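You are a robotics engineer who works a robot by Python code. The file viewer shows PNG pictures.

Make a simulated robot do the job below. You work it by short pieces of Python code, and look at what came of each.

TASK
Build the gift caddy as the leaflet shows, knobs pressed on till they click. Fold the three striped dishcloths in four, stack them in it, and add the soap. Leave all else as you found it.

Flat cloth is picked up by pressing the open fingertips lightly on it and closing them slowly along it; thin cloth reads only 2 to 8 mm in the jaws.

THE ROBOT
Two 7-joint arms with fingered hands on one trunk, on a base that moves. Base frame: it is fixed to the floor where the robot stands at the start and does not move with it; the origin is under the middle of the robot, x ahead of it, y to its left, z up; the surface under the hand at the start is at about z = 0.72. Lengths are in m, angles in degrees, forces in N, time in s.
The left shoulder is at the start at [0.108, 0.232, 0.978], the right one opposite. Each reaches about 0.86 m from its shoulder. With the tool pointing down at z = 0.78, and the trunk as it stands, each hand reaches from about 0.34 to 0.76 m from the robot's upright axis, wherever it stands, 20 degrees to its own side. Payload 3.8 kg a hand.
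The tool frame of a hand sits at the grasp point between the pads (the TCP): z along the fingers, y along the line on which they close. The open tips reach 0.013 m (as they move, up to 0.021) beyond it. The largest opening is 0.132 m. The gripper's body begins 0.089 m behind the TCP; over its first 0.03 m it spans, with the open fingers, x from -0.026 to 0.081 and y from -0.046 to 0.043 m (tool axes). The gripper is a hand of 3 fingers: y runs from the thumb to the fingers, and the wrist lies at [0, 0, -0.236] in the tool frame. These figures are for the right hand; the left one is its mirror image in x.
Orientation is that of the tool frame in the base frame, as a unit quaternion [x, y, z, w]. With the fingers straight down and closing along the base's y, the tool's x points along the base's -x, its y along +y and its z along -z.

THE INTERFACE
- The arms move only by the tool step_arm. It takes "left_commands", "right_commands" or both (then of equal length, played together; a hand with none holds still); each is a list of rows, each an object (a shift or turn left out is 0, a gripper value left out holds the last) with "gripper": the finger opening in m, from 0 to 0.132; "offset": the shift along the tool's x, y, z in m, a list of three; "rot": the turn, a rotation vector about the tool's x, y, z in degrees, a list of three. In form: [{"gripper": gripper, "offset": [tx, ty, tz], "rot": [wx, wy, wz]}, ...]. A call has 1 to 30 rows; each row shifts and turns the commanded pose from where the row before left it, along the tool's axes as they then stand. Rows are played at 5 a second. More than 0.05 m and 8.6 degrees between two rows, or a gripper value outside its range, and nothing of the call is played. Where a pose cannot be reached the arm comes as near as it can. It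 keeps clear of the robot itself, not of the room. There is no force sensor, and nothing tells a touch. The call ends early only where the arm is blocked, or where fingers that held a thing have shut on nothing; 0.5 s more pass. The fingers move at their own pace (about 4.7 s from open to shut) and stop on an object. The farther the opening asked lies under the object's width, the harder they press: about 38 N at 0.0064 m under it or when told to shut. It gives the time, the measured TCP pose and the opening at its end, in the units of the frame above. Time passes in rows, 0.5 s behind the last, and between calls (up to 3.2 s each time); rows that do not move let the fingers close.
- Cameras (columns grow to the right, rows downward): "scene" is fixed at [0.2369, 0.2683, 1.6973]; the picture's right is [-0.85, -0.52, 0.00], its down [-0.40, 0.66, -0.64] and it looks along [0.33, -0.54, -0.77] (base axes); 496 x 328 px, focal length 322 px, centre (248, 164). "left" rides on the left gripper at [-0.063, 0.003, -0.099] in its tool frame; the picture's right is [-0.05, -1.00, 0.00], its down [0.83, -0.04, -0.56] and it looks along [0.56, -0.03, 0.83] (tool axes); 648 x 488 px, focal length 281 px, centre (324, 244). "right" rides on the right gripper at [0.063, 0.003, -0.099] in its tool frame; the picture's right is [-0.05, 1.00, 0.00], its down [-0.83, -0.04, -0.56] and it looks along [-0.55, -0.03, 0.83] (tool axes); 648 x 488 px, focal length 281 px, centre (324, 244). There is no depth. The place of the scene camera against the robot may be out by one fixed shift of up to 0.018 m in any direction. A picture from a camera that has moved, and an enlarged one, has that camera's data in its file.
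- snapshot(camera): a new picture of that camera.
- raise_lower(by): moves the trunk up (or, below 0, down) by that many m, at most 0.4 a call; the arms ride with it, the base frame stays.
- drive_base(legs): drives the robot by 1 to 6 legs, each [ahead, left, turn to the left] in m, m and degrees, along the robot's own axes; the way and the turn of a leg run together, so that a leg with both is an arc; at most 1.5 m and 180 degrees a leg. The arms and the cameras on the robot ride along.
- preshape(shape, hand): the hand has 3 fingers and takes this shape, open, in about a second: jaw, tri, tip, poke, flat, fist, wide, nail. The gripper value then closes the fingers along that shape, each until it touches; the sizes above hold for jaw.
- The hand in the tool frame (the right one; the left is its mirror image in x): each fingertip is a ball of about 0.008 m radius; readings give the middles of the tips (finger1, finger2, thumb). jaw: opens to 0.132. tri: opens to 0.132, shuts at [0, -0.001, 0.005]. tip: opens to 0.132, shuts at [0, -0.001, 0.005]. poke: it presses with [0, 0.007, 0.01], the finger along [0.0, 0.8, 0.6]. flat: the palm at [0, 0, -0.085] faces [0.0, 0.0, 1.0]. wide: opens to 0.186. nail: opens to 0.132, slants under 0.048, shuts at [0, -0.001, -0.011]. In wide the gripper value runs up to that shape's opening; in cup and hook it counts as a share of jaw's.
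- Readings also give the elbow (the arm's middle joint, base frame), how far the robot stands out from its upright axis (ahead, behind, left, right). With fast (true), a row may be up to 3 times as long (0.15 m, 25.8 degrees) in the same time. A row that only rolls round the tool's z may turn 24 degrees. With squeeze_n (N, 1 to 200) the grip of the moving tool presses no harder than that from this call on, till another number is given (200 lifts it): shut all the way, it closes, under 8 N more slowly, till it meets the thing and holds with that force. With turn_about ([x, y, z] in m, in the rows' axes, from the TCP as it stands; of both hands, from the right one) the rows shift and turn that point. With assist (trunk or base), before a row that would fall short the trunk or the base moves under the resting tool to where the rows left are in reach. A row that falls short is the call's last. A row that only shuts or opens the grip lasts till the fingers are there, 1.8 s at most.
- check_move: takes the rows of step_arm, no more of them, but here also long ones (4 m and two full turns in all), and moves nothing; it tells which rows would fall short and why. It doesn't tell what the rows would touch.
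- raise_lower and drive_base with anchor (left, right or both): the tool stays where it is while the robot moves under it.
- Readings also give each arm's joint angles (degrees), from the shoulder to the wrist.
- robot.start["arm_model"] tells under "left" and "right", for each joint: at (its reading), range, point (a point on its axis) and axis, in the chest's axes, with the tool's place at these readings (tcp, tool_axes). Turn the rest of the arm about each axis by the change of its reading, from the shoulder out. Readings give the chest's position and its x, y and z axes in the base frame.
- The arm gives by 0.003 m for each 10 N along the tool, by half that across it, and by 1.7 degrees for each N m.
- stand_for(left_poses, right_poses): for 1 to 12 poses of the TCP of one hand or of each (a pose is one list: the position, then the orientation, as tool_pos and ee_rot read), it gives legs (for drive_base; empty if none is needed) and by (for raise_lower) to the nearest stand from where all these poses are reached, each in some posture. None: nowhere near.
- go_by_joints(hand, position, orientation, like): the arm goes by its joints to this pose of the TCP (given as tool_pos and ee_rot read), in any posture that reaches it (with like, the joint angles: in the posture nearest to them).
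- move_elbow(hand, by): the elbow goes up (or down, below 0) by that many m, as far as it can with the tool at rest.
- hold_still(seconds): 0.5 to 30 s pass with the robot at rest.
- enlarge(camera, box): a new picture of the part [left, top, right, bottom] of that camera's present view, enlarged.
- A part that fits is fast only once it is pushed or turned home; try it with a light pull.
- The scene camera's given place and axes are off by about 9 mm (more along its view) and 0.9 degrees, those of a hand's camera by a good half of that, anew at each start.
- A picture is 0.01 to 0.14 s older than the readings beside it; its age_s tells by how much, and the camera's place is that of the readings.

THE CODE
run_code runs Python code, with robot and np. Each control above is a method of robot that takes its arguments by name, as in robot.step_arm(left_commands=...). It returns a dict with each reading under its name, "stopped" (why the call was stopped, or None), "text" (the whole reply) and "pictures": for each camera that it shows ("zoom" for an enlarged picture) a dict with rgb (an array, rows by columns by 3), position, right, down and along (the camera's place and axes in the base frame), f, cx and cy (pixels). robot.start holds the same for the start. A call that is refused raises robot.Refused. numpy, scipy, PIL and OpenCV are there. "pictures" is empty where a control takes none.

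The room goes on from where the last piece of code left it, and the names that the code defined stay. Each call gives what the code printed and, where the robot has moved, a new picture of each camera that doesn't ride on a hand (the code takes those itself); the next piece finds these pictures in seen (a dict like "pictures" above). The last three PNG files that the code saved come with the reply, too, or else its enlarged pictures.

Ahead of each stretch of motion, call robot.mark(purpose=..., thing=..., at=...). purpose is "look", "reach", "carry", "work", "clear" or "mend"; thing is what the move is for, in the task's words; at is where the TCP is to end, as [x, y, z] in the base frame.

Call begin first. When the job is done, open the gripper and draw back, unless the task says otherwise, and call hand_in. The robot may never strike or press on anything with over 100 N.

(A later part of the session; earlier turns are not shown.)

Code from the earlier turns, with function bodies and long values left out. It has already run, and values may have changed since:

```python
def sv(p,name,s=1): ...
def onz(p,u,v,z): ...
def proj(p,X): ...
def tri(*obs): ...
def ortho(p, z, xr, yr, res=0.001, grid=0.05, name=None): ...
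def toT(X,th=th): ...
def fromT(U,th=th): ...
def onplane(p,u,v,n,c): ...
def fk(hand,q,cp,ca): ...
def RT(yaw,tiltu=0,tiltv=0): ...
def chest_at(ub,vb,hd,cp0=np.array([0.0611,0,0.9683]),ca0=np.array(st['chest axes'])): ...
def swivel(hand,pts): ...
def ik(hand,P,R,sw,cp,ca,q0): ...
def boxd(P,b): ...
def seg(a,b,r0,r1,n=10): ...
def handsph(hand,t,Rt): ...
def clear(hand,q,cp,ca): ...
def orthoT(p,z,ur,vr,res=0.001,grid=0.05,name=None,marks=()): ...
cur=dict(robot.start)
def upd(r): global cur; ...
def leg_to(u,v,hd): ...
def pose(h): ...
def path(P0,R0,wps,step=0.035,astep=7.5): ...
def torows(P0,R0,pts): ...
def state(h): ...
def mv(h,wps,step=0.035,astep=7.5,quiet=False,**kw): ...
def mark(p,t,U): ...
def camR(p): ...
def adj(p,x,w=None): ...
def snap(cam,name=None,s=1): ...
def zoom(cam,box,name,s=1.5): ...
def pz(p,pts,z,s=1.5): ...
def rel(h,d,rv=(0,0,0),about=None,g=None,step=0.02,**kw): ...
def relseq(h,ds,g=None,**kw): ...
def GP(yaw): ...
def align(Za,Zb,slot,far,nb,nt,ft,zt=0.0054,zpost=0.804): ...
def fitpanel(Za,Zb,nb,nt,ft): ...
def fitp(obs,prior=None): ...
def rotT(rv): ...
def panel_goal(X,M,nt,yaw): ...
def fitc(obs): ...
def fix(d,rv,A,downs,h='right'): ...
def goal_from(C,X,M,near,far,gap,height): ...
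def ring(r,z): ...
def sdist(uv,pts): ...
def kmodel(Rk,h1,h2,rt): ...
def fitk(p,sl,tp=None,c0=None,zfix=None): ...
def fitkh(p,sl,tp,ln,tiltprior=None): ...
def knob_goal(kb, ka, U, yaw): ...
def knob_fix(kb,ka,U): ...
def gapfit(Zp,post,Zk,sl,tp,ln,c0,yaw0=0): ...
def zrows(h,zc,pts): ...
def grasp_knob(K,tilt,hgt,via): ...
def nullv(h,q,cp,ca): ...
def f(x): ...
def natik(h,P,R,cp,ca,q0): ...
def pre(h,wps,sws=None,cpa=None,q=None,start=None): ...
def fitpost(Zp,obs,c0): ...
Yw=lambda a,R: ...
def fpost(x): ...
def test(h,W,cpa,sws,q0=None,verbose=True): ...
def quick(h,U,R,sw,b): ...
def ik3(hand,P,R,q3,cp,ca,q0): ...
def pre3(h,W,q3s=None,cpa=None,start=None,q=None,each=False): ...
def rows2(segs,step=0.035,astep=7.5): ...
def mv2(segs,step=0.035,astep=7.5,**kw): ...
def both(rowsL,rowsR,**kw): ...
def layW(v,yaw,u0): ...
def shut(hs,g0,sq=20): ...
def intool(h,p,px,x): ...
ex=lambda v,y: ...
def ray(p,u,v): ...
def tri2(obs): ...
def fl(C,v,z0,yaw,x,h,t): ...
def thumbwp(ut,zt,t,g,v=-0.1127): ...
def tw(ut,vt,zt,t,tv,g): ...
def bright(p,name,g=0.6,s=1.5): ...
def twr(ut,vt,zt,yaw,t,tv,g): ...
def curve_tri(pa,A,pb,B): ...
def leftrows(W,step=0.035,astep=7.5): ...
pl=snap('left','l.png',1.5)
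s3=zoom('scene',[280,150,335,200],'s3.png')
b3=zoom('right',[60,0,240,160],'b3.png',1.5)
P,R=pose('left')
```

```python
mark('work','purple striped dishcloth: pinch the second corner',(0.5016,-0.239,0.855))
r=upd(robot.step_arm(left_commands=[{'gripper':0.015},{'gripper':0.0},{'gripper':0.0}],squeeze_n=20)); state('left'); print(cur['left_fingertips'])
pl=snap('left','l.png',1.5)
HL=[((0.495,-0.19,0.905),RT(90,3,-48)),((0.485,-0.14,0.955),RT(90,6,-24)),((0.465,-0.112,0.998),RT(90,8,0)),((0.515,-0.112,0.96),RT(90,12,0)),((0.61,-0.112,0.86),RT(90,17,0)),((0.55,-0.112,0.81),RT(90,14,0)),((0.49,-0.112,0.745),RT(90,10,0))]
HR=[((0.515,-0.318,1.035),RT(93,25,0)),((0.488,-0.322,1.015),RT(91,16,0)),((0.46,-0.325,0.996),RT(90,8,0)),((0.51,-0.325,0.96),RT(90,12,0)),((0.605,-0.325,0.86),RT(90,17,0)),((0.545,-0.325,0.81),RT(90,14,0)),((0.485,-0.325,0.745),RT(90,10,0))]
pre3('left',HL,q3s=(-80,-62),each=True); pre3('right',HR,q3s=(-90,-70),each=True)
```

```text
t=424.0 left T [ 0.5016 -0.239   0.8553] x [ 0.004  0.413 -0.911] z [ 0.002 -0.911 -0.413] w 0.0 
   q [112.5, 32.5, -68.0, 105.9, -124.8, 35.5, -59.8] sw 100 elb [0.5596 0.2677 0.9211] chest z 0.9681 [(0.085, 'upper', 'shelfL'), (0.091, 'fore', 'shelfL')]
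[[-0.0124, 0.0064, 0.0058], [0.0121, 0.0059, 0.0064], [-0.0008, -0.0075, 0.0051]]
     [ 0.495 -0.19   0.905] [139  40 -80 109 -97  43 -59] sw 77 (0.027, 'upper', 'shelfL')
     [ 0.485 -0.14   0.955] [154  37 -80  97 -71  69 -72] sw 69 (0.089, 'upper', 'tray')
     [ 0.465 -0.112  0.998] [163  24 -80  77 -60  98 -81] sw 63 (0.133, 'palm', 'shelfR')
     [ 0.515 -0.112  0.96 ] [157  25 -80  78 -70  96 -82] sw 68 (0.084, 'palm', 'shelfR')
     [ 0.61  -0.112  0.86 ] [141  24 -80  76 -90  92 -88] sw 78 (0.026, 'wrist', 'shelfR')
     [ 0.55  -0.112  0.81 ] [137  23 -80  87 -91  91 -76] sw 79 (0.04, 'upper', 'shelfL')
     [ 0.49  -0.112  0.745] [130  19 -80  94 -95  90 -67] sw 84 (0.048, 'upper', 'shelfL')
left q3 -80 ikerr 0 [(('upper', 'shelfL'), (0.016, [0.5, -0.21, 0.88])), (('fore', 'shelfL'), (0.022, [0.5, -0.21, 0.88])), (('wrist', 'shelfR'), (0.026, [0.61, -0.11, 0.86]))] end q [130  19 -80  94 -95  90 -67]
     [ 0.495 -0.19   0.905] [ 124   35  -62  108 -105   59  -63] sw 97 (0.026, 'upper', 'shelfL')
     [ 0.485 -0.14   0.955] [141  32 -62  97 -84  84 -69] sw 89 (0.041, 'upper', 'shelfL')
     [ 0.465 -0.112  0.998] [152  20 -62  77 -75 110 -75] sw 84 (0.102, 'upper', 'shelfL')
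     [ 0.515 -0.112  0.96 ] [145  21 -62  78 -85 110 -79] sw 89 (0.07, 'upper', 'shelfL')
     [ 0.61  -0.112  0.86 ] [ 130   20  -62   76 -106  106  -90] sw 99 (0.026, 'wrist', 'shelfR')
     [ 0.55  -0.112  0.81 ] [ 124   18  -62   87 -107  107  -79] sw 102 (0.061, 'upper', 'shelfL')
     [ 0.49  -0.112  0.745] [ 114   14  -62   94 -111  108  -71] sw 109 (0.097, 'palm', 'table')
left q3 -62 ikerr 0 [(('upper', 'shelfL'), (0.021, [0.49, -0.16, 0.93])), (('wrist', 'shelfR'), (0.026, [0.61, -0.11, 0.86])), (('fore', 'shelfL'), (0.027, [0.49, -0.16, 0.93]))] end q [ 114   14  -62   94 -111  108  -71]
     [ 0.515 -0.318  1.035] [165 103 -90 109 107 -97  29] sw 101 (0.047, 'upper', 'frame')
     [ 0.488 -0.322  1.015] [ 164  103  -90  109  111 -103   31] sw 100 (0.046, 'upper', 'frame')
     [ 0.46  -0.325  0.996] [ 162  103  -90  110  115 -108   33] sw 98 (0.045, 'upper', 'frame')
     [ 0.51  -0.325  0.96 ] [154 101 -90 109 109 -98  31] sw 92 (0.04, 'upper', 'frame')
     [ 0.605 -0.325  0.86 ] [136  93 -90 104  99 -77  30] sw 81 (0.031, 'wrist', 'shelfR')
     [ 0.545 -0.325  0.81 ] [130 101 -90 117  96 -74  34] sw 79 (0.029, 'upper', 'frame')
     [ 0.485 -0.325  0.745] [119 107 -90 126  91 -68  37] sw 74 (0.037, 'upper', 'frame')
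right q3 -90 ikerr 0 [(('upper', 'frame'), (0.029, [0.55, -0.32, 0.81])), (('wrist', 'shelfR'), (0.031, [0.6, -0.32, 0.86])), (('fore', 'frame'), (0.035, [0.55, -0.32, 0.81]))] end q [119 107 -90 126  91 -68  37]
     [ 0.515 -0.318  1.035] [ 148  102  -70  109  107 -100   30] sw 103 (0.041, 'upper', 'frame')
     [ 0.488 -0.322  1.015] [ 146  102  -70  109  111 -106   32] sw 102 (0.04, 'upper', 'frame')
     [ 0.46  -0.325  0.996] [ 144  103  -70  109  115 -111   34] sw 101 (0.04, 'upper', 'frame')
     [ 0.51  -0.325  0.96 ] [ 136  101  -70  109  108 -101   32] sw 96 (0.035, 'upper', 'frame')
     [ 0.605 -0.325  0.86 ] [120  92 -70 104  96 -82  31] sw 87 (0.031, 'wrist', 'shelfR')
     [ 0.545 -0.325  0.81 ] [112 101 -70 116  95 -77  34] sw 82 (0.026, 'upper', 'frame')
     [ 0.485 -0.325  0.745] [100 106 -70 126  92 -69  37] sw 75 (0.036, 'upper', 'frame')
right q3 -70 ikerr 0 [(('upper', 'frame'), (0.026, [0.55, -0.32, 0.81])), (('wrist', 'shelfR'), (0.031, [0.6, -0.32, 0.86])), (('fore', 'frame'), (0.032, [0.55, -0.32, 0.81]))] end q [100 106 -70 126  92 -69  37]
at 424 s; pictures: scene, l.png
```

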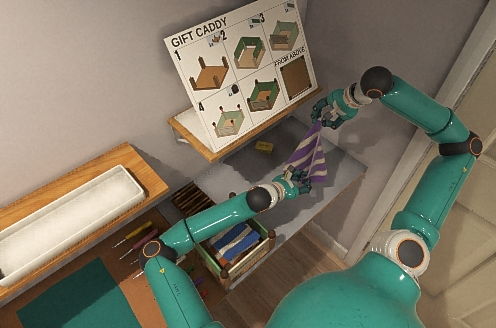

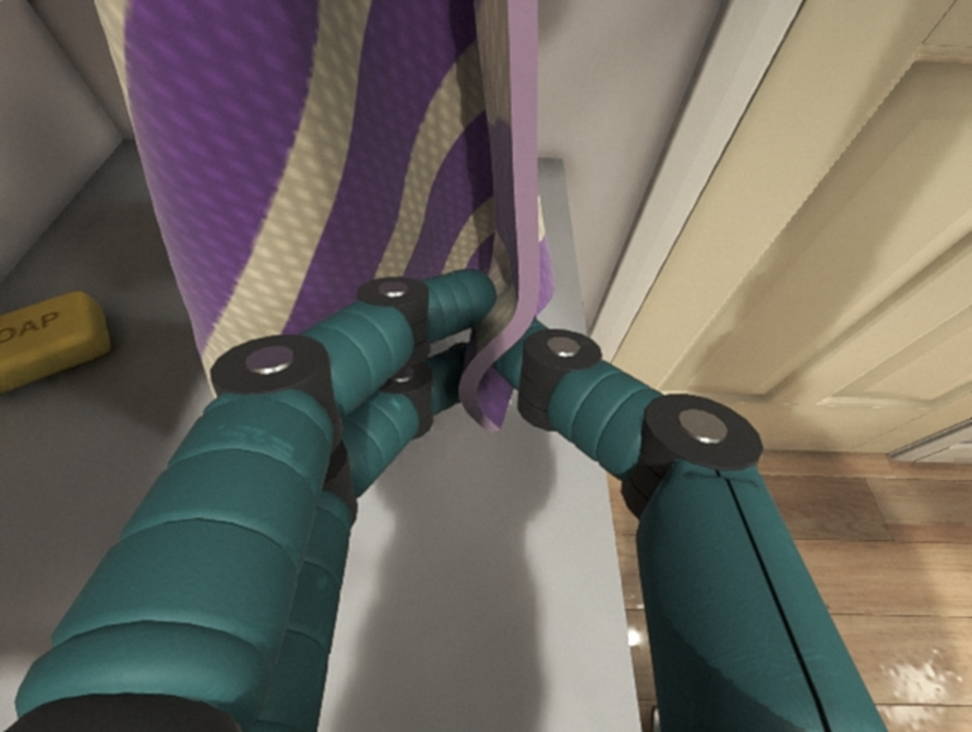

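```python
HL=[((0.472,-0.205,0.89),RT(90,2,-54),None),((0.458,-0.16,0.94),RT(90,7,-32),None),((0.458,-0.128,0.98),RT(90,11,-12),None),((0.462,-0.114,1.002),RT(90,14,0),None)]
HR=[((0.515,-0.316,1.042),RT(94,28,0),None),((0.488,-0.32,1.028),RT(92,22,0),None),((0.468,-0.324,1.01),RT(91,17,0),None),((0.457,-0.326,1.0),RT(90,14,0),None)]
pre3('left',[w[:2] for w in HL],q3s=(-80,-62)); pre3('right',[w[:2] for w in HR],q3s=(-90,-70))
print([round(float(np.linalg.norm(np.array(a[0])-np.array(b[0]))),3) for a,b in zip(HL,HR)])
```

```text
left q3 -80 ikerr 0 [(('upper', 'shelfL'), (0.018, [0.49, -0.22, 0.87])), (('fore', 'shelfL'), (0.024, [0.49, -0.22, 0.87])), (('upper', 'tray'), (0.037, [0.47, -0.2, 0.89]))] end q [165  24 -80  80 -64  97 -78]
left q3 -62 ikerr 0 [(('upper', 'shelfL'), (0.02, [0.46, -0.18, 0.92])), (('fore', 'shelfL'), (0.026, [0.46, -0.18, 0.92])), (('upper', 'tray'), (0.04, [0.46, -0.18, 0.92]))] end q [153  19 -62  79 -79 111 -73]
right q3 -90 ikerr 0 [(('upper', 'frame'), (0.049, [0.52, -0.32, 1.04])), (('upper', 'wallR'), (0.049, [0.46, -0.33, 1.0])), (('fore', 'frame'), (0.055, [0.52, -0.32, 1.04]))] end q [ 164  107  -90  114  113 -105   33]
right q3 -70 ikerr 0 [(('upper', 'frame'), (0.043, [0.52, -0.32, 1.04])), (('upper', 'wallR'), (0.048, [0.46, -0.33, 1.0])), (('fore', 'frame'), (0.049, [0.52, -0.32, 1.04]))] end q [ 145  107  -70  114  114 -106   34]
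[0.193, 0.185, 0.199, 0.212]
at 424 s; pictures: none, as the robot has not moved
```

```python
HL=[((0.475,-0.215,0.875),RT(90,12,-58),None),((0.455,-0.165,0.935),RT(90,16,-34),None),((0.456,-0.128,0.98),RT(90,15,-12),None),((0.462,-0.114,1.002),RT(90,14,0),None)]
pre3('left',[w[:2] for w in HL],q3s=(-80,-70,-62),each=True)
print([round(float(np.linalg.norm(np.array(a[0])-np.array(b[0]))),3) for a,b in zip(HL,HR)])
```

```text
[ 0.475 -0.215  0.875] [ 131   34  -80  117 -136   50  -28] sw 81 (0.019, 'upper', 'shelfL')
     [ 0.455 -0.165  0.935] [154  34 -80 111 -94  64 -46] sw 66 (0.09, 'upper', 'tray')
     [ 0.456 -0.128  0.98 ] [163  29 -80  93 -69  83 -68] sw 62 (0.139, 'upper', 'tray')
     [ 0.462 -0.114  1.002] [165  24 -80  80 -64  97 -78] sw 61 (0.147, 'palm', 'shelfR')
left q3 -80 ikerr 0 [(('upper', 'shelfL'), (0.019, [0.48, -0.22, 0.88])), (('fore', 'shelfL'), (0.025, [0.48, -0.22, 0.88])), (('upper', 'tray'), (0.039, [0.48, -0.22, 0.88]))] end q [165  24 -80  80 -64  97 -78]
     [ 0.475 -0.215  0.875] [ 122   31  -70  117 -136   57  -38] sw 94 (0.045, 'upper', 'shelfL')
     [ 0.455 -0.165  0.935] [145  32 -70 111 -99  74 -48] sw 78 (0.056, 'upper', 'shelfL')
     [ 0.456 -0.128  0.98 ] [156  27 -70  93 -77  92 -66] sw 73 (0.106, 'upper', 'tray')
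     [ 0.462 -0.114  1.002] [159  22 -70  80 -72 105 -75] sw 73 (0.129, 'upper', 'tray')
left q3 -70 ikerr 0 [(('upper', 'shelfL'), (0.021, [0.47, -0.2, 0.9])), (('fore', 'shelfL'), (0.027, [0.47, -0.2, 0.9])), (('upper', 'tray'), (0.041, [0.47, -0.2, 0.9]))] end q [159  22 -70  80 -72 105 -75]
     [ 0.475 -0.215  0.875] [ 114   28  -62  117 -137   64  -46] sw 104 (0.085, 'upper', 'shelfL')
     [ 0.455 -0.165  0.935] [ 138   29  -62  111 -104   82  -49] sw 88 (0.035, 'upper', 'shelfL')
     [ 0.456 -0.128  0.98 ] [150  24 -62  93 -83  99 -64] sw 83 (0.086, 'upper', 'shelfL')
     [ 0.462 -0.114  1.002] [153  19 -62  79 -79 111 -73] sw 82 (0.11, 'upper', 'shelfL')
left q3 -62 ikerr 0 [(('upper', 'shelfL'), (0.025, [0.46, -0.18, 0.92])), (('fore', 'shelfL'), (0.031, [0.46, -0.18, 0.92])), (('upper', 'tray'), (0.045, [0.46, -0.18, 0.92]))] end q [153  19 -62  79 -79 111 -73]
[0.199, 0.184, 0.199, 0.212]
at 424 s; pictures: none, as the robot has not moved
```

```python
mark('work','purple striped dishcloth: spread',(0.457,-0.326,1.0))
HL=[((0.47,-0.212,0.88),RT(90,8,-57),None),((0.455,-0.165,0.935),RT(90,12,-34),None),((0.456,-0.128,0.98),RT(90,14,-12),None),((0.462,-0.114,1.002),RT(90,14,0),None)]
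r=mv2(list(zip(HL,HR)),step=0.02,astep=6)
ps=zoom('scene',[250,100,380,260],'s.png'); bright(ps,'s.png',0.7)
pl=snap('left','l.png',1.5); pr=snap('right','r.png',1.5)
```

```text
t=427.4 left T [ 0.4625 -0.1134  1.002 ] x [ 0.001  1.    -0.007] z [ 0.238 -0.007 -0.971] w 0.0 
   q [155.5, 20.8, -65.5, 79.8, -75.5, 107.9, -73.6] sw 78 elb [0.48   0.1656 1.1462] chest z 0.9678 [(0.118, 'upper', 'tray'), (0.119, 'upper', 'shelfL')]
t=427.4 right T [ 0.457  -0.3252  1.0003] x [0.005 1.    0.003] z [ 0.238  0.002 -0.971] w 0.0 
   q [146.2, 106.9, -70.7, 113.5, 113.7, -106.6, 34.0] sw 103 elb [ 0.1812 -0.4588  1.076 ] chest z 0.9678 [(0.048, 'upper', 'frame'), (0.048, 'upper', 'wallR')]
at 428 s; pictures: scene, s.png, l.png, r.png
```

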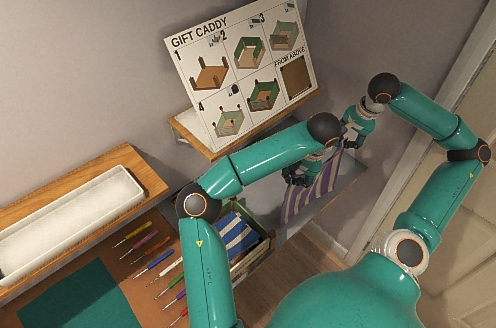

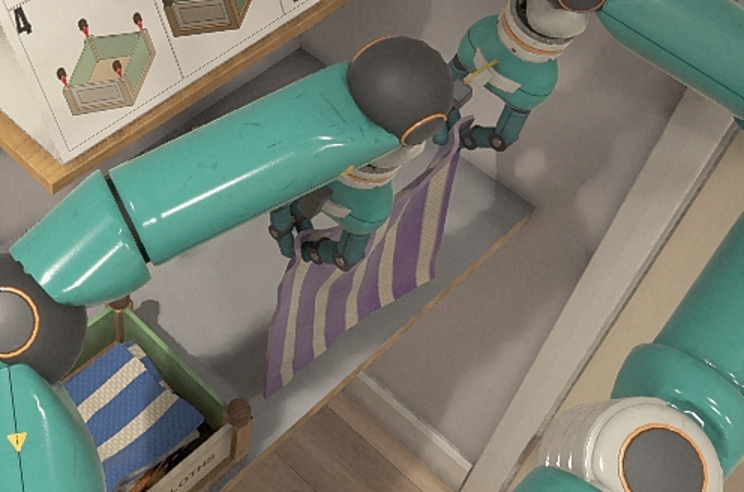

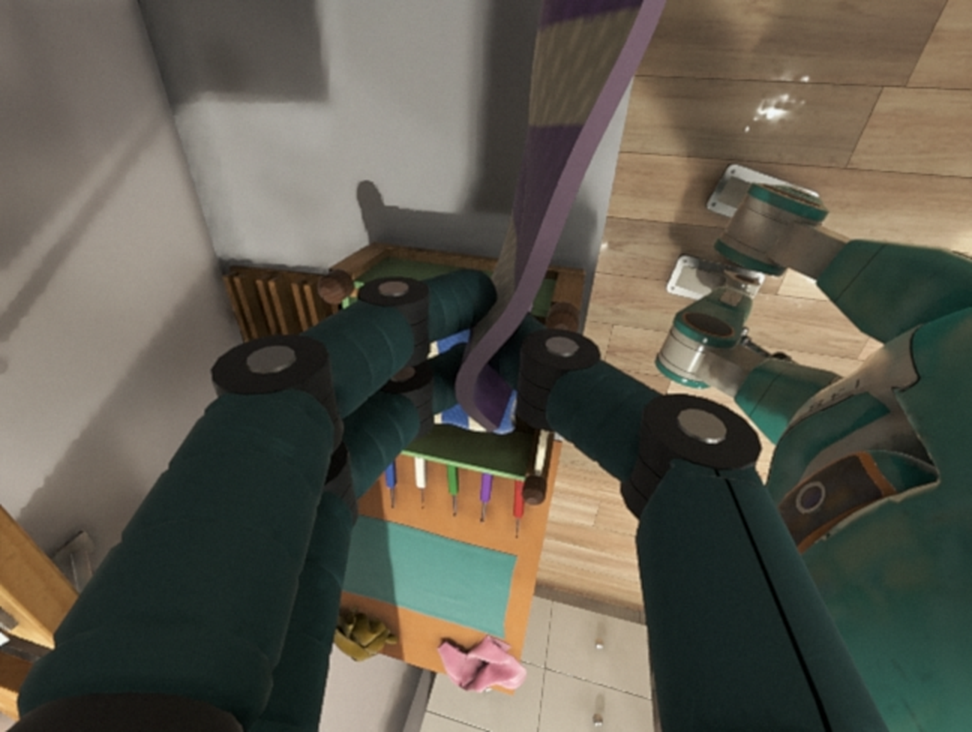

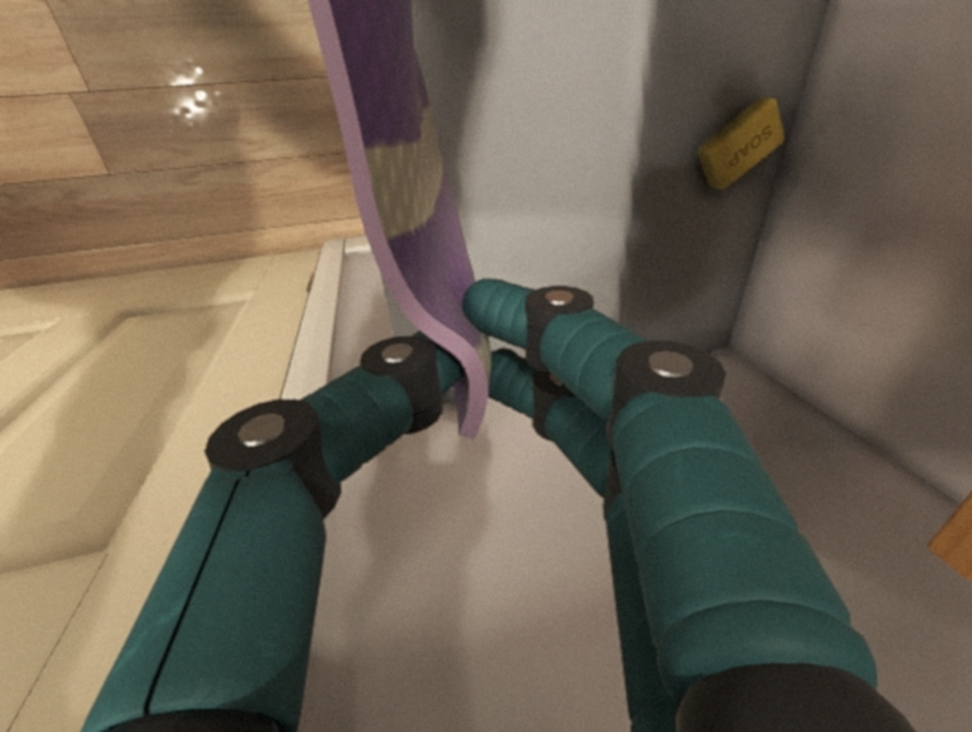

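```python
ps=zoom('scene',[260,170,350,240],'s.png'); bright(ps,'s.png',0.7)
```

```text
at 429 s; pictures: s.png
```

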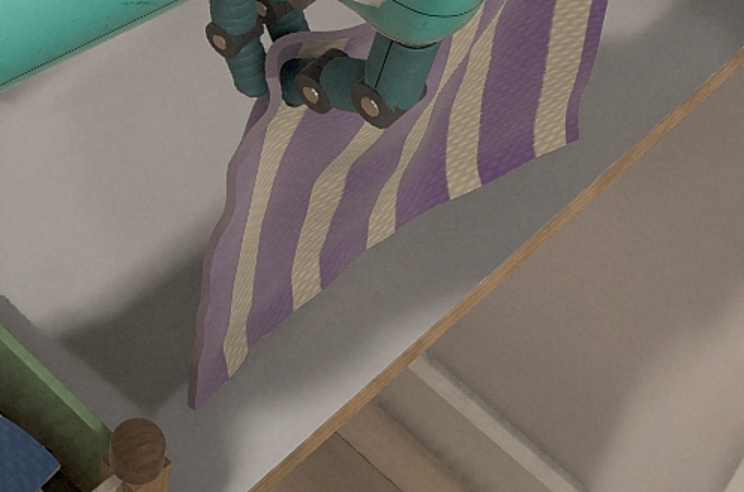

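```python
for z in (0.735,0.745,0.755): print(z,pz(ps,[(194,408),(293,310),(367,249),(450,200),(578,140)],z).round(3).tolist())
```

```text
0.735 [[0.471, -0.102], [0.477, -0.177], [0.476, -0.231], [0.468, -0.285], [0.448, -0.363]]
0.745 [[0.468, -0.098], [0.473, -0.172], [0.473, -0.225], [0.464, -0.278], [0.445, -0.356]]
0.755 [[0.464, -0.093], [0.47, -0.166], [0.469, -0.219], [0.461, -0.272], [0.442, -0.349]]
at 429 s; pictures: none, as the robot has not moved
```

```python
mark('work','purple striped dishcloth: first fold',(0.60,-0.327,0.853))
def pp(u,z,t,g=None,vl=-0.110,vr=-0.327,du=0.005,dz=0.002): return (((u+du,vl,z+dz),RT(90,t),g),((u,vr,z),RT(90,t),g))
S=[pp(0.455,0.982,14)+(0.01,),pp(0.467,0.971,14)+(0.008,),pp(0.491,0.961,14)+(0.01,),pp(0.515,0.945,15)+(0.012,),pp(0.598,0.856,18)+(0.016,)]
pre3('left',[s[0][:2] for s in S],q3s=(-80,-62)); pre3('right',[s[1][:2] for s in S],q3s=(-90,-70))
r=mv2(S)
ps=zoom('scene',[235,140,345,250],'s.png'); bright(ps,'s.png',0.7)
pl=snap('left','l.png',1.5); pr=snap('right','r.png',1.5)
```

```text
left q3 -80 ikerr 0 [(('wrist', 'shelfR'), (0.036, [0.6, -0.11, 0.86])), (('palm', 'shelfR'), (0.04, [0.6, -0.11, 0.86])), (('upper', 'shelfL'), (0.046, [0.6, -0.11, 0.86]))] end q [141  25 -80  79 -91  92 -85]
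left q3 -62 ikerr 0 [(('wrist', 'shelfR'), (0.036, [0.6, -0.11, 0.86])), (('palm', 'shelfR'), (0.04, [0.6, -0.11, 0.86])), (('upper', 'shelfL'), (0.041, [0.58, -0.11, 0.88]))] end q [ 130   20  -62   79 -107  106  -88]
right q3 -90 ikerr 0 [(('upper', 'frame'), (0.035, [0.56, -0.33, 0.9])), (('fore', 'frame'), (0.041, [0.56, -0.33, 0.9])), (('wrist', 'shelfR'), (0.042, [0.6, -0.33, 0.86]))] end q [135  95 -90 106  98 -76  31]
right q3 -70 ikerr 0 [(('upper', 'frame'), (0.031, [0.56, -0.33, 0.9])), (('fore', 'frame'), (0.037, [0.56, -0.33, 0.9])), (('wrist', 'shelfR'), (0.042, [0.6, -0.33, 0.86]))] end q [119  94 -70 106  95 -80  31]
t=433.6 left T [ 0.6032 -0.11    0.8591] x [-0.001  1.     0.006] z [ 0.308  0.006 -0.951] w 0.0 
   q [139.7, 24.0, -77.2, 78.4, -93.2, 94.8, -85.5] sw 81 elb [0.5309 0.1876 1.061 ] chest z 0.9679 [(0.036, 'wrist', 'shelfR'), (0.039, 'palm', 'shelfR')]
t=433.6 right T [ 0.5981 -0.327   0.8564] x [-0.003  1.     0.001] z [ 0.307  0.002 -0.952] w 0.0 
   q [130.1, 95.1, -83.9, 106.2, 97.2, -77.1, 30.4] sw 83 elb [ 0.2538 -0.45    1.059 ] chest z 0.9679 [(0.037, 'upper', 'frame'), (0.041, 'wrist', 'shelfR')]
at 434 s; pictures: scene, s.png, l.png, r.png
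```

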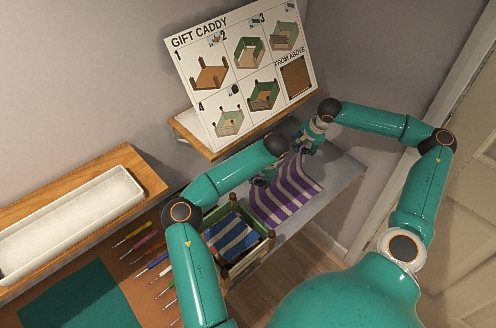

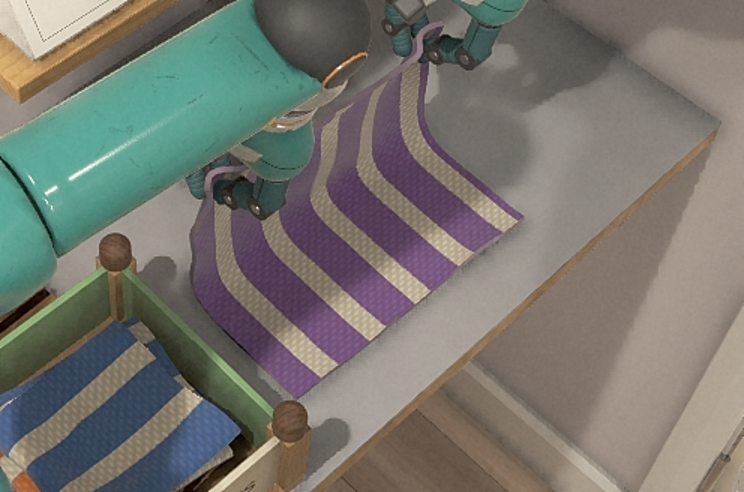

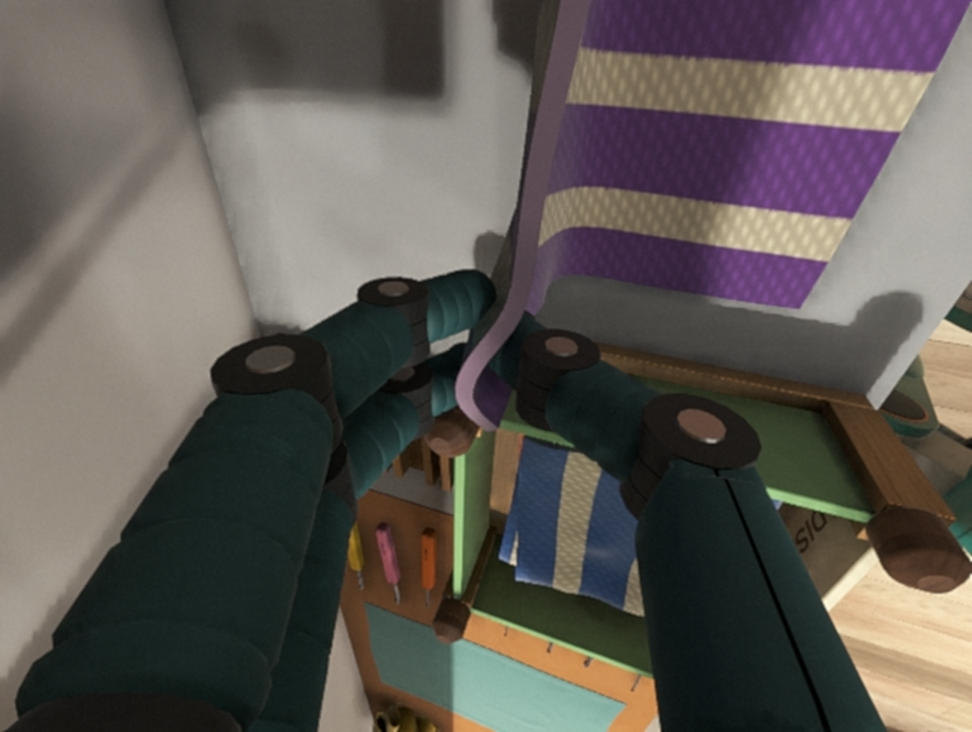

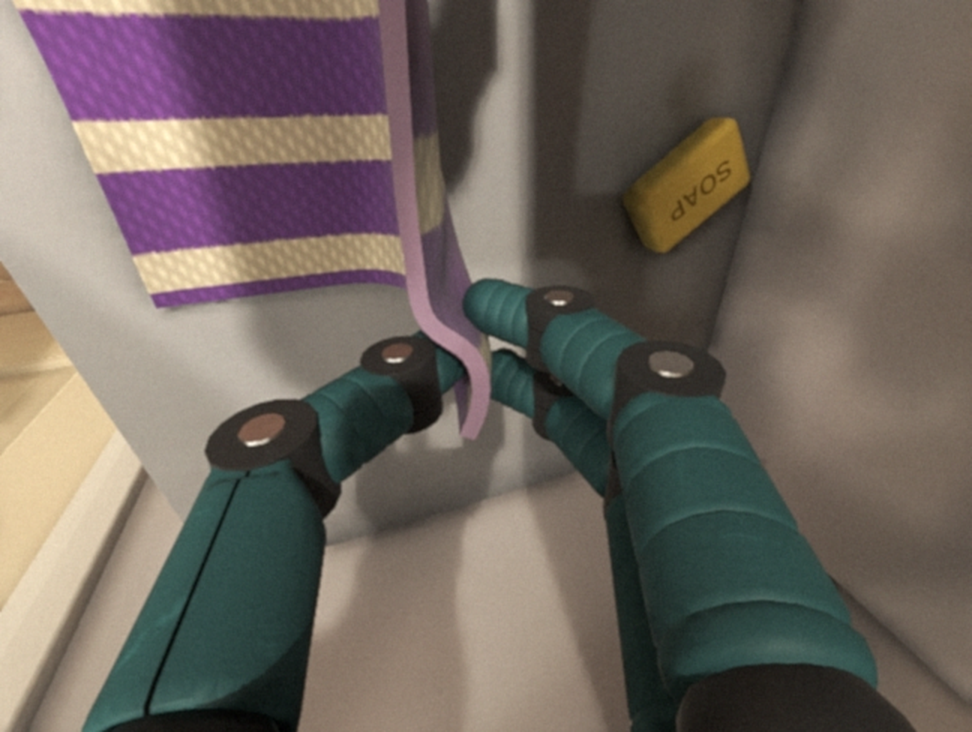

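```python
print('L',pz(pl,[(801,309),(829,262),(899,132),(935,72),(640,287)],0.7295))
print('R',pz(pr,[(156,308),(133,256),(72,122),(22,12),(340,287)],0.7275))
print('S',pz(ps,[(298,396),(523,217)],0.7275))
# clamp offsets: where are the held corners relative to the TCPs
for h,p,px,sp in (('left',pl,(497,430),None),('right',pr,(470,437),None)):
    P,R=pose(h); o,d=ray(p,px[0]/1.5,px[1]/1.5)
    for zt in (-0.006,-0.010,-0.014):
        s=(zt-(R.T@(o-P))[2])/(R.T@d)[2]; print(h,(R.T@(o+s*d-P)).round(4))
```

```text
L [[ 0.48385 -0.08824]
 [ 0.48255 -0.11202]
 [ 0.48204 -0.16368]
 [ 0.48078 -0.18262]
 [ 0.55872 -0.08589]]
R [[ 0.47344 -0.3448 ]
 [ 0.47505 -0.3192 ]
 [ 0.47782 -0.26661]
 [ 0.47956 -0.23377]
 [ 0.55925 -0.34918]]
S [[ 0.48625 -0.08843]
 [ 0.48015 -0.34451]]
left [ 0.023  -0.0041 -0.006 ]
left [ 0.0194 -0.0038 -0.01  ]
left [ 0.0158 -0.0035 -0.014 ]
right [-0.0269 -0.0035 -0.006 ]
right [-0.0232 -0.0031 -0.01  ]
right [-0.0195 -0.0027 -0.014 ]
at 434 s; pictures: none, as the robot has not moved
```

```python
CR,CL=0.6035,0.6125
def fb(x,h,t,g=None):
    s=0.005*np.sin(np.radians(t))
    return (((CL-x-s,-0.1085,0.730+h+0.005),RT(90,t),g),((CR-x-s,-0.3255,0.7275+h+0.005),RT(90,t),g))
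S=[fb(0.0,0.104,18)+(0.01,),fb(0.02,0.094,18),fb(0.05,0.074,17),fb(0.085,0.042,15),fb(0.102,0.023,13)+(0.009,)]
pre3('left',[s[0][:2] for s in S],q3s=(-82,-68)); pre3('right',[s[1][:2] for s in S],q3s=(-95,-78))
mark('work','purple striped dishcloth: first fold',fb(0.11,0.0125,12)[1][0])
r=mv2(S,step=0.014)
ps=zoom('scene',[235,150,335,245],'s.png'); bright(ps,'s.png',0.7)
pl=snap('left','l.png',1.5); pr=snap('right','r.png',1.5)
```

```text
left q3 -82 ikerr 0 [(('wrist', 'shelfR'), (0.035, [0.61, -0.11, 0.84])), (('upper', 'shelfL'), (0.039, [0.54, -0.11, 0.79])), (('wrist', 'leaflet'), (0.045, [0.61, -0.11, 0.84]))] end q [133  21 -82  94 -95  89 -68]
left q3 -68 ikerr 0 [(('wrist', 'shelfR'), (0.035, [0.61, -0.11, 0.84])), (('upper', 'shelfL'), (0.038, [0.61, -0.11, 0.84])), (('fore', 'shelfL'), (0.044, [0.61, -0.11, 0.84]))] end q [ 121   18  -68   94 -107  103  -71]
right q3 -95 ikerr 0 [(('upper', 'frame'), (0.03, [0.55, -0.33, 0.81])), (('fore', 'frame'), (0.036, [0.55, -0.33, 0.81])), (('upper', 'wallR'), (0.041, [0.5, -0.33, 0.76]))] end q [125 107 -95 126  90 -67  37]
right q3 -78 ikerr 0 [(('upper', 'frame'), (0.027, [0.55, -0.33, 0.81])), (('fore', 'frame'), (0.033, [0.55, -0.33, 0.81])), (('upper', 'wallR'), (0.039, [0.5, -0.33, 0.76]))] end q [109 106 -78 126  91 -68  37]
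t=437.3 left T [ 0.5099 -0.1087  0.757 ] x [-0.004  1.    -0.005] z [ 0.23  -0.004 -0.973] w 0.0 
   q [131.4, 20.9, -80.4, 94.2, -96.5, 90.2, -67.6] sw 83 elb [0.5374 0.1791 1.0071] chest z 0.9679 [(0.042, 'upper', 'shelfL'), (0.048, 'fore', 'shelfL')]
t=437.3 right T [ 0.5014 -0.3258  0.7551] x [ 0.003  1.    -0.002] z [ 0.232 -0.003 -0.973] w 0.0 
   q [118.1, 106.6, -87.5, 126.0, 90.0, -66.8, 37.4] sw 75 elb [ 0.1897 -0.4664  1.0449] chest z 0.9679 [(0.036, 'upper', 'frame'), (0.04, 'upper', 'wallR')]
at 437 s; pictures: scene, s.png, l.png, r.png
```

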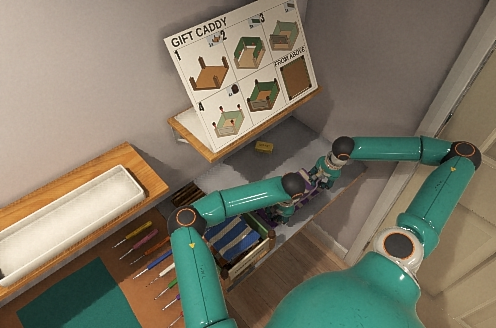

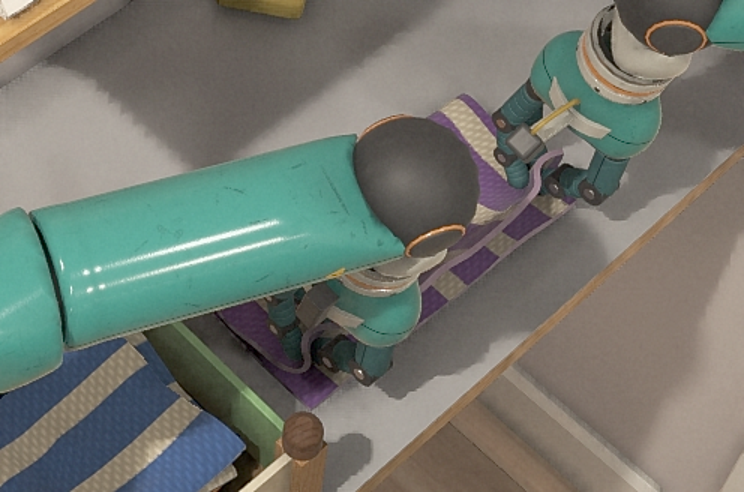

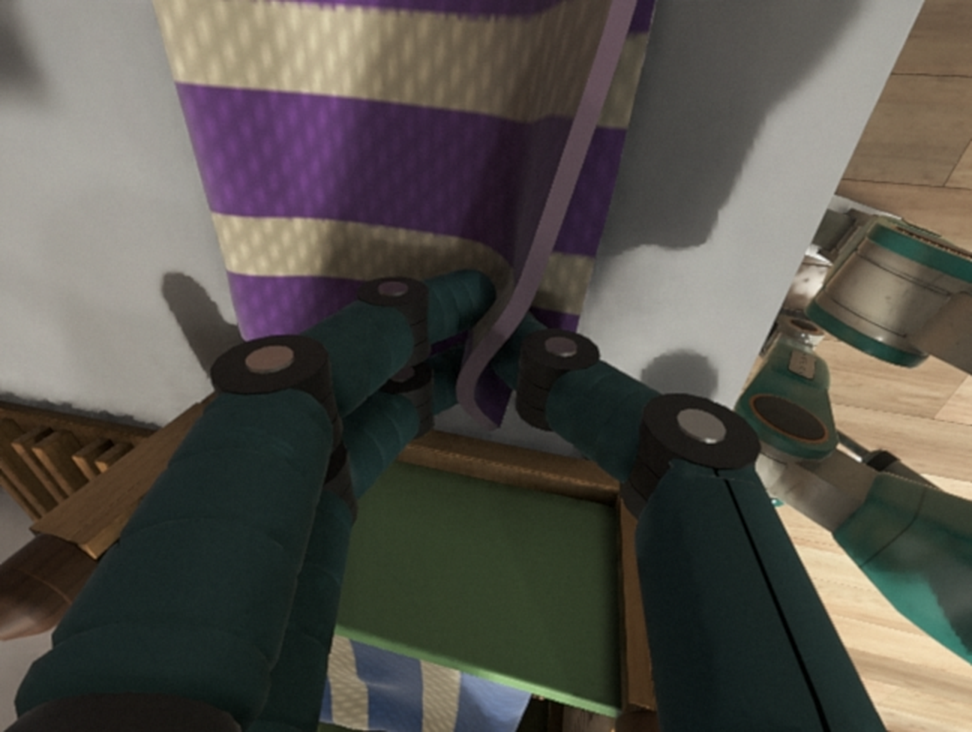

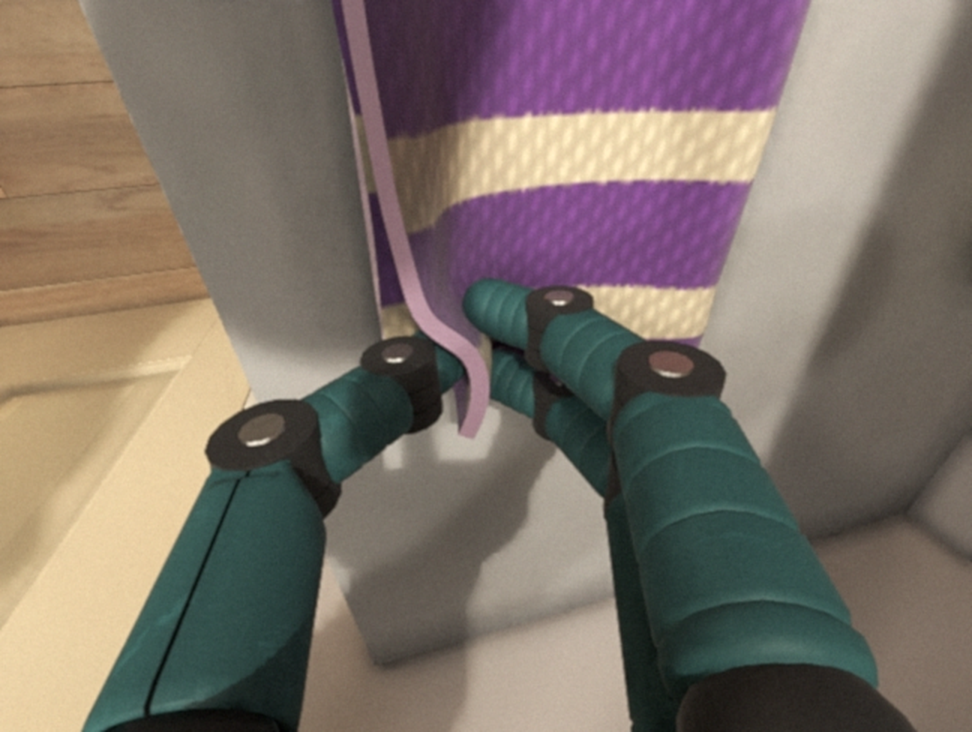

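```python
print('L edge',pz(pl,[(578,325),(592,257),(627,128),(648,32)],0.7295))
print('L crease',pz(pl,[(243,338),(211,213),(177,84),(155,5)],0.736))
print('R edge',pz(pr,[(384,335),(370,195),(356,115)],0.7275))
print('R crease',pz(pr,[(702,337),(752,183),(777,110),(808,3)],0.734))
```

```text
L edge [[ 0.48559 -0.1073 ]
 [ 0.48545 -0.12975]
 [ 0.48324 -0.16287]
 [ 0.48306 -0.18162]]
L crease [[ 0.61024 -0.08295]
 [ 0.60797 -0.13022]
 [ 0.60662 -0.16526]
 [ 0.60633 -0.18218]]
R edge [[ 0.47487 -0.33001]
 [ 0.47922 -0.28592]
 [ 0.47963 -0.26665]]
R crease [[ 0.59594 -0.34994]
 [ 0.5997  -0.29321]
 [ 0.60151 -0.27303]
 [ 0.60188 -0.24857]]
at 437 s; pictures: none, as the robot has not moved
```

```python
S=[fb(0.110,0.016,12)+(0.006,),fb(0.1135,0.0135,11)+(0.005,)]
r=mv2(S,step=0.01)
mark('clear','purple striped dishcloth',(0.47,-0.3255,0.76))
S=[fb(0.1135,0.0135,10,0.008),fb(0.115,0.014,9,0.014),fb(0.117,0.0145,7,0.020),fb(0.120,0.015,6,0.026),fb(0.123,0.0155,5,0.031),fb(0.127,0.016,4,0.036),fb(0.132,0.018,4,0.040)]
r=mv2(S,step=0.01)
ps=zoom('scene',[235,150,335,245],'s.png'); bright(ps,'s.png',0.7)
pl=snap('left','l.png',1.5); pr=snap('right','r.png',1.5)
```

```text
t=438.4 left T [ 0.4984 -0.1082  0.7488] x [0.002 1.    0.006] z [ 0.188  0.005 -0.982] w 0.0 
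   q [130.4, 20.2, -80.1, 94.0, -95.1, 90.1, -67.7] sw 84 elb [0.5379 0.1772 1.001 ] chest z 0.9679 [(0.045, 'upper', 'shelfL'), (0.051, 'fore', 'shelfL')]
t=438.4 right T [ 0.4884 -0.3255  0.7465] x [-0.001  1.     0.004] z [ 0.187  0.004 -0.982] w 0.0 
   q [117.2, 106.9, -87.9, 126.3, 91.2, -67.6, 36.6] sw 75 elb [ 0.1887 -0.4668  1.0441] chest z 0.9679 [(0.037, 'upper', 'frame'), (0.04, 'upper', 'wallR')]
t=440.3 left T [ 0.4799 -0.108   0.7529] x [ 0.003  1.    -0.004] z [ 0.072 -0.004 -0.997] w 0.0403 
   q [128.8, 20.8, -77.3, 93.3, -90.3, 89.9, -69.4] sw 87 elb [0.5407 0.182  0.9939] chest z 0.9679 [(0.046, 'upper', 'shelfL'), (0.052, 'fore', 'shelfL')]
t=440.3 right T [ 0.4714 -0.3255  0.7498] x [-0.     1.    -0.004] z [ 0.072 -0.004 -0.997] w 0.0392 
   q [117.7, 105.3, -86.8, 124.5, 95.9, -74.6, 35.2] sw 75 elb [ 0.198  -0.4663  1.0439] chest z 0.9679 [(0.033, 'upper', 'frame'), (0.039, 'fore', 'frame')]
at 440 s; pictures: scene, s.png, l.png, r.png
```

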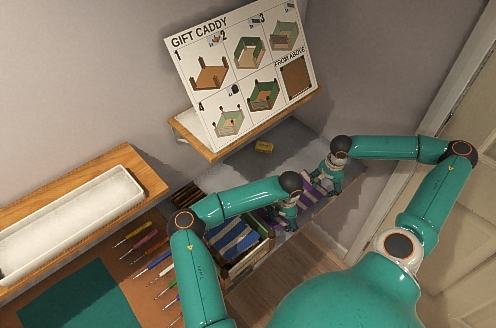

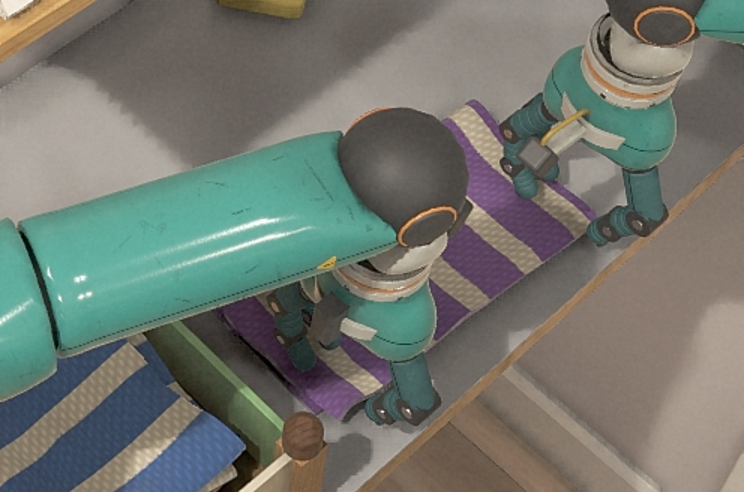

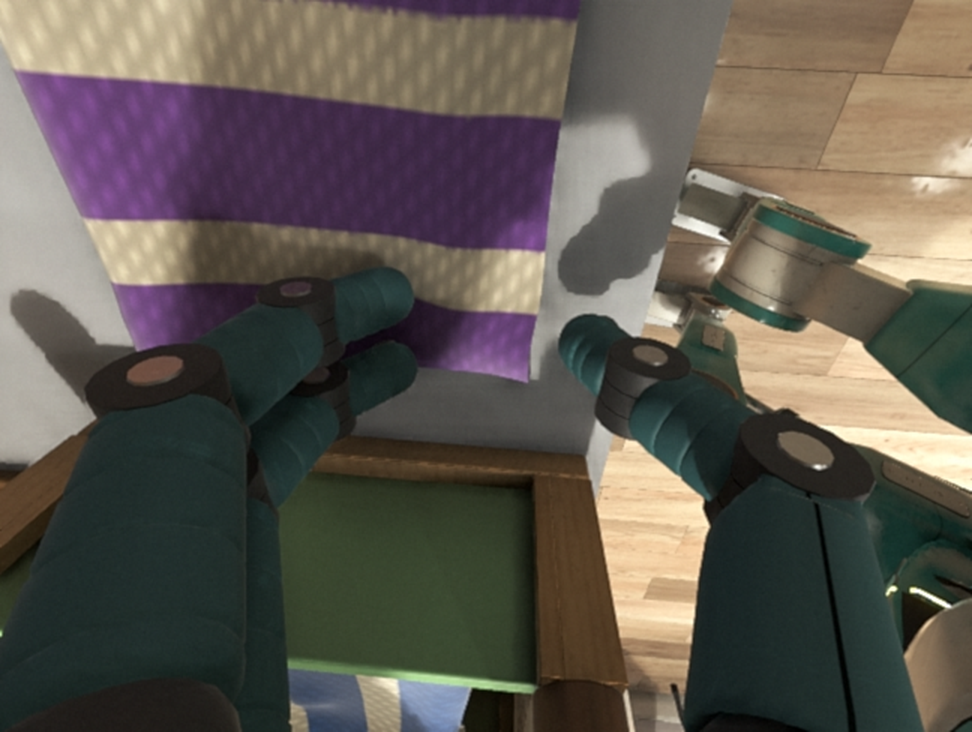

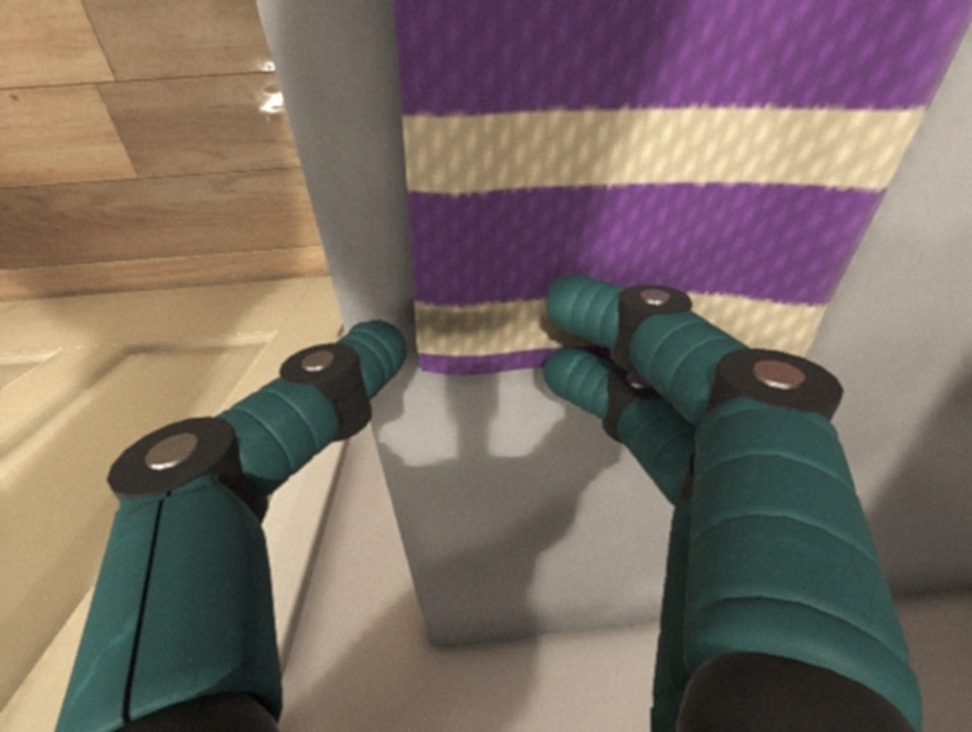

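```python
print('L edge',pz(pl,[(527,381),(545,250),(578,20)],0.733))
print('L crease',pz(pl,[(135,345),(84,218),(14,70)],0.736))
print('R edge',pz(pr,[(421,371),(409,192),(396,5)],0.731))
print('R crease',pz(pr,[(812,352),(886,190),(965,10)],0.734))
s2=zoom('scene',[258,195,300,240],'s.png'); bright(s2,'s.png',0.6)
```

```text
L edge [[ 0.46608 -0.08554]
 [ 0.46573 -0.13127]
 [ 0.46504 -0.18205]]
L crease [[ 0.60093 -0.08924]
 [ 0.59805 -0.13184]
 [ 0.5984  -0.1666 ]]
R edge [[ 0.45203 -0.3429 ]
 [ 0.4568  -0.28487]
 [ 0.45987 -0.24631]]
R crease [[ 0.59086 -0.3472 ]
 [ 0.59173 -0.29292]
 [ 0.59155 -0.25334]]
at 440 s; pictures: s.png
```

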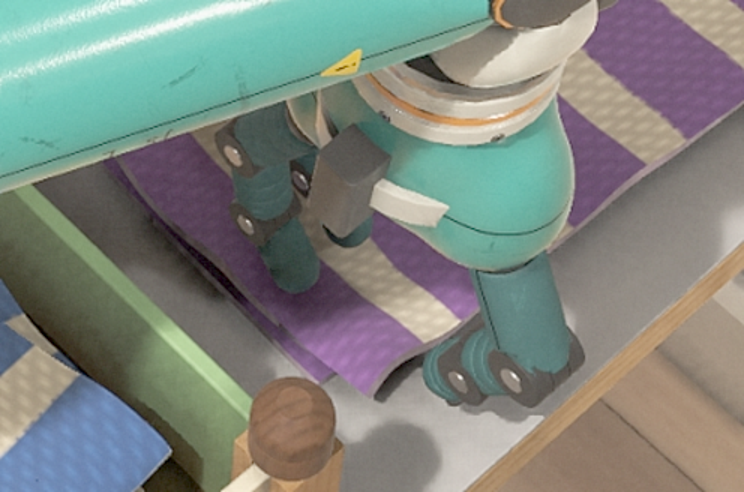

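```python
WL=[((0.476,-0.108,0.78),RT(90,4),0.04),((0.472,-0.105,0.825),RT(93,3),0.04),((0.47,-0.085,0.868),RT(100,2),0.04),((0.47,0.08,0.88),RT(110,0),0.04),((0.475,0.27,0.88),RT(120,0),0.04)]
WR=[((0.469,-0.3255,0.772),RT(92,4),0.04),((0.475,-0.32,0.788),RT(102,3),0.042),((0.487,-0.305,0.795),RT(118,2),0.044),((0.51,-0.255,0.795),RT(152,1),0.044),((0.525,-0.217,0.785),RT(180,0,1),0.044)]
pre3('left',[w[:2] for w in WL],q3s=(-85,-65)); pre3('right',[w[:2] for w in WR],q3s=(-100,-82))
mark('reach','purple striped dishcloth: second fold',(0.525,-0.217,0.785))
r=mv2(list(zip(WL,WR)),step=0.04,astep=8)
pr=snap('right','r.png',1.5); ps=zoom('scene',[235,150,335,245],'s.png')
orthoT(pr,0.732,(0.42,0.64),(-0.38,-0.04),res=0.0004,name='o2.png')
```

```text
left q3 -85 ikerr 0 [(('upper', 'shelfL'), (0.044, [0.48, -0.11, 0.78])), (('fore', 'shelfL'), (0.05, [0.48, -0.11, 0.78])), (('upper', 'tray'), (0.063, [0.48, -0.11, 0.78]))] end q [148  99 -85 139 -60  93 -68]
left q3 -65 ikerr 0 [(('upper', 'shelfL'), (0.019, [0.47, 0.01, 0.88])), (('fore', 'shelfL'), (0.025, [0.47, 0.01, 0.88])), (('upper', 'tray'), (0.037, [0.47, 0.01, 0.88]))] end q [131  98 -65 139 -59  96 -66]
right q3 -100 ikerr 0 [(('upper', 'frame'), (0.031, [0.49, -0.3, 0.8])), (('fore', 'frame'), (0.037, [0.49, -0.3, 0.8])), (('upper', 'wallR'), (0.042, [0.47, -0.33, 0.77]))] end q [ 138   84 -100  117  105  -78  -42]
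right q3 -82 ikerr 0 [(('upper', 'frame'), (0.028, [0.49, -0.3, 0.8])), (('fore', 'frame'), (0.034, [0.49, -0.3, 0.8])), (('upper', 'wallR'), (0.041, [0.47, -0.33, 0.77]))] end q [124  84 -82 117 102 -84 -40]
t=444.0 left T [0.4737 0.2696 0.8796] x [-0.5    0.866 -0.004] z [ 0.    -0.004 -1.   ] w 0.0406 
   q [120.2, 96.3, -52.1, 138.5, -59.1, 98.7, -64.3] sw 91 elb [0.4259 0.5591 1.0551] chest z 0.9668 [(0.105, 'cam', 'shelfL'), (0.11, 'palm', 'shelfL')]
t=444.0 right T [ 0.5252 -0.2177  0.7855] x [-1.    -0.006 -0.002] z [ 0.002  0.016 -1.   ] w 0.0431 
   q [126.1, 84.2, -84.2, 116.9, 102.4, -83.7, -40.6] sw 79 elb [ 0.3111 -0.4292  1.044 ] chest z 0.9668 [(0.058, 'upper', 'frame'), (0.061, 'wrist', 'shelfR')]
at 444 s; pictures: scene, r.png, s.png, o2.png
```

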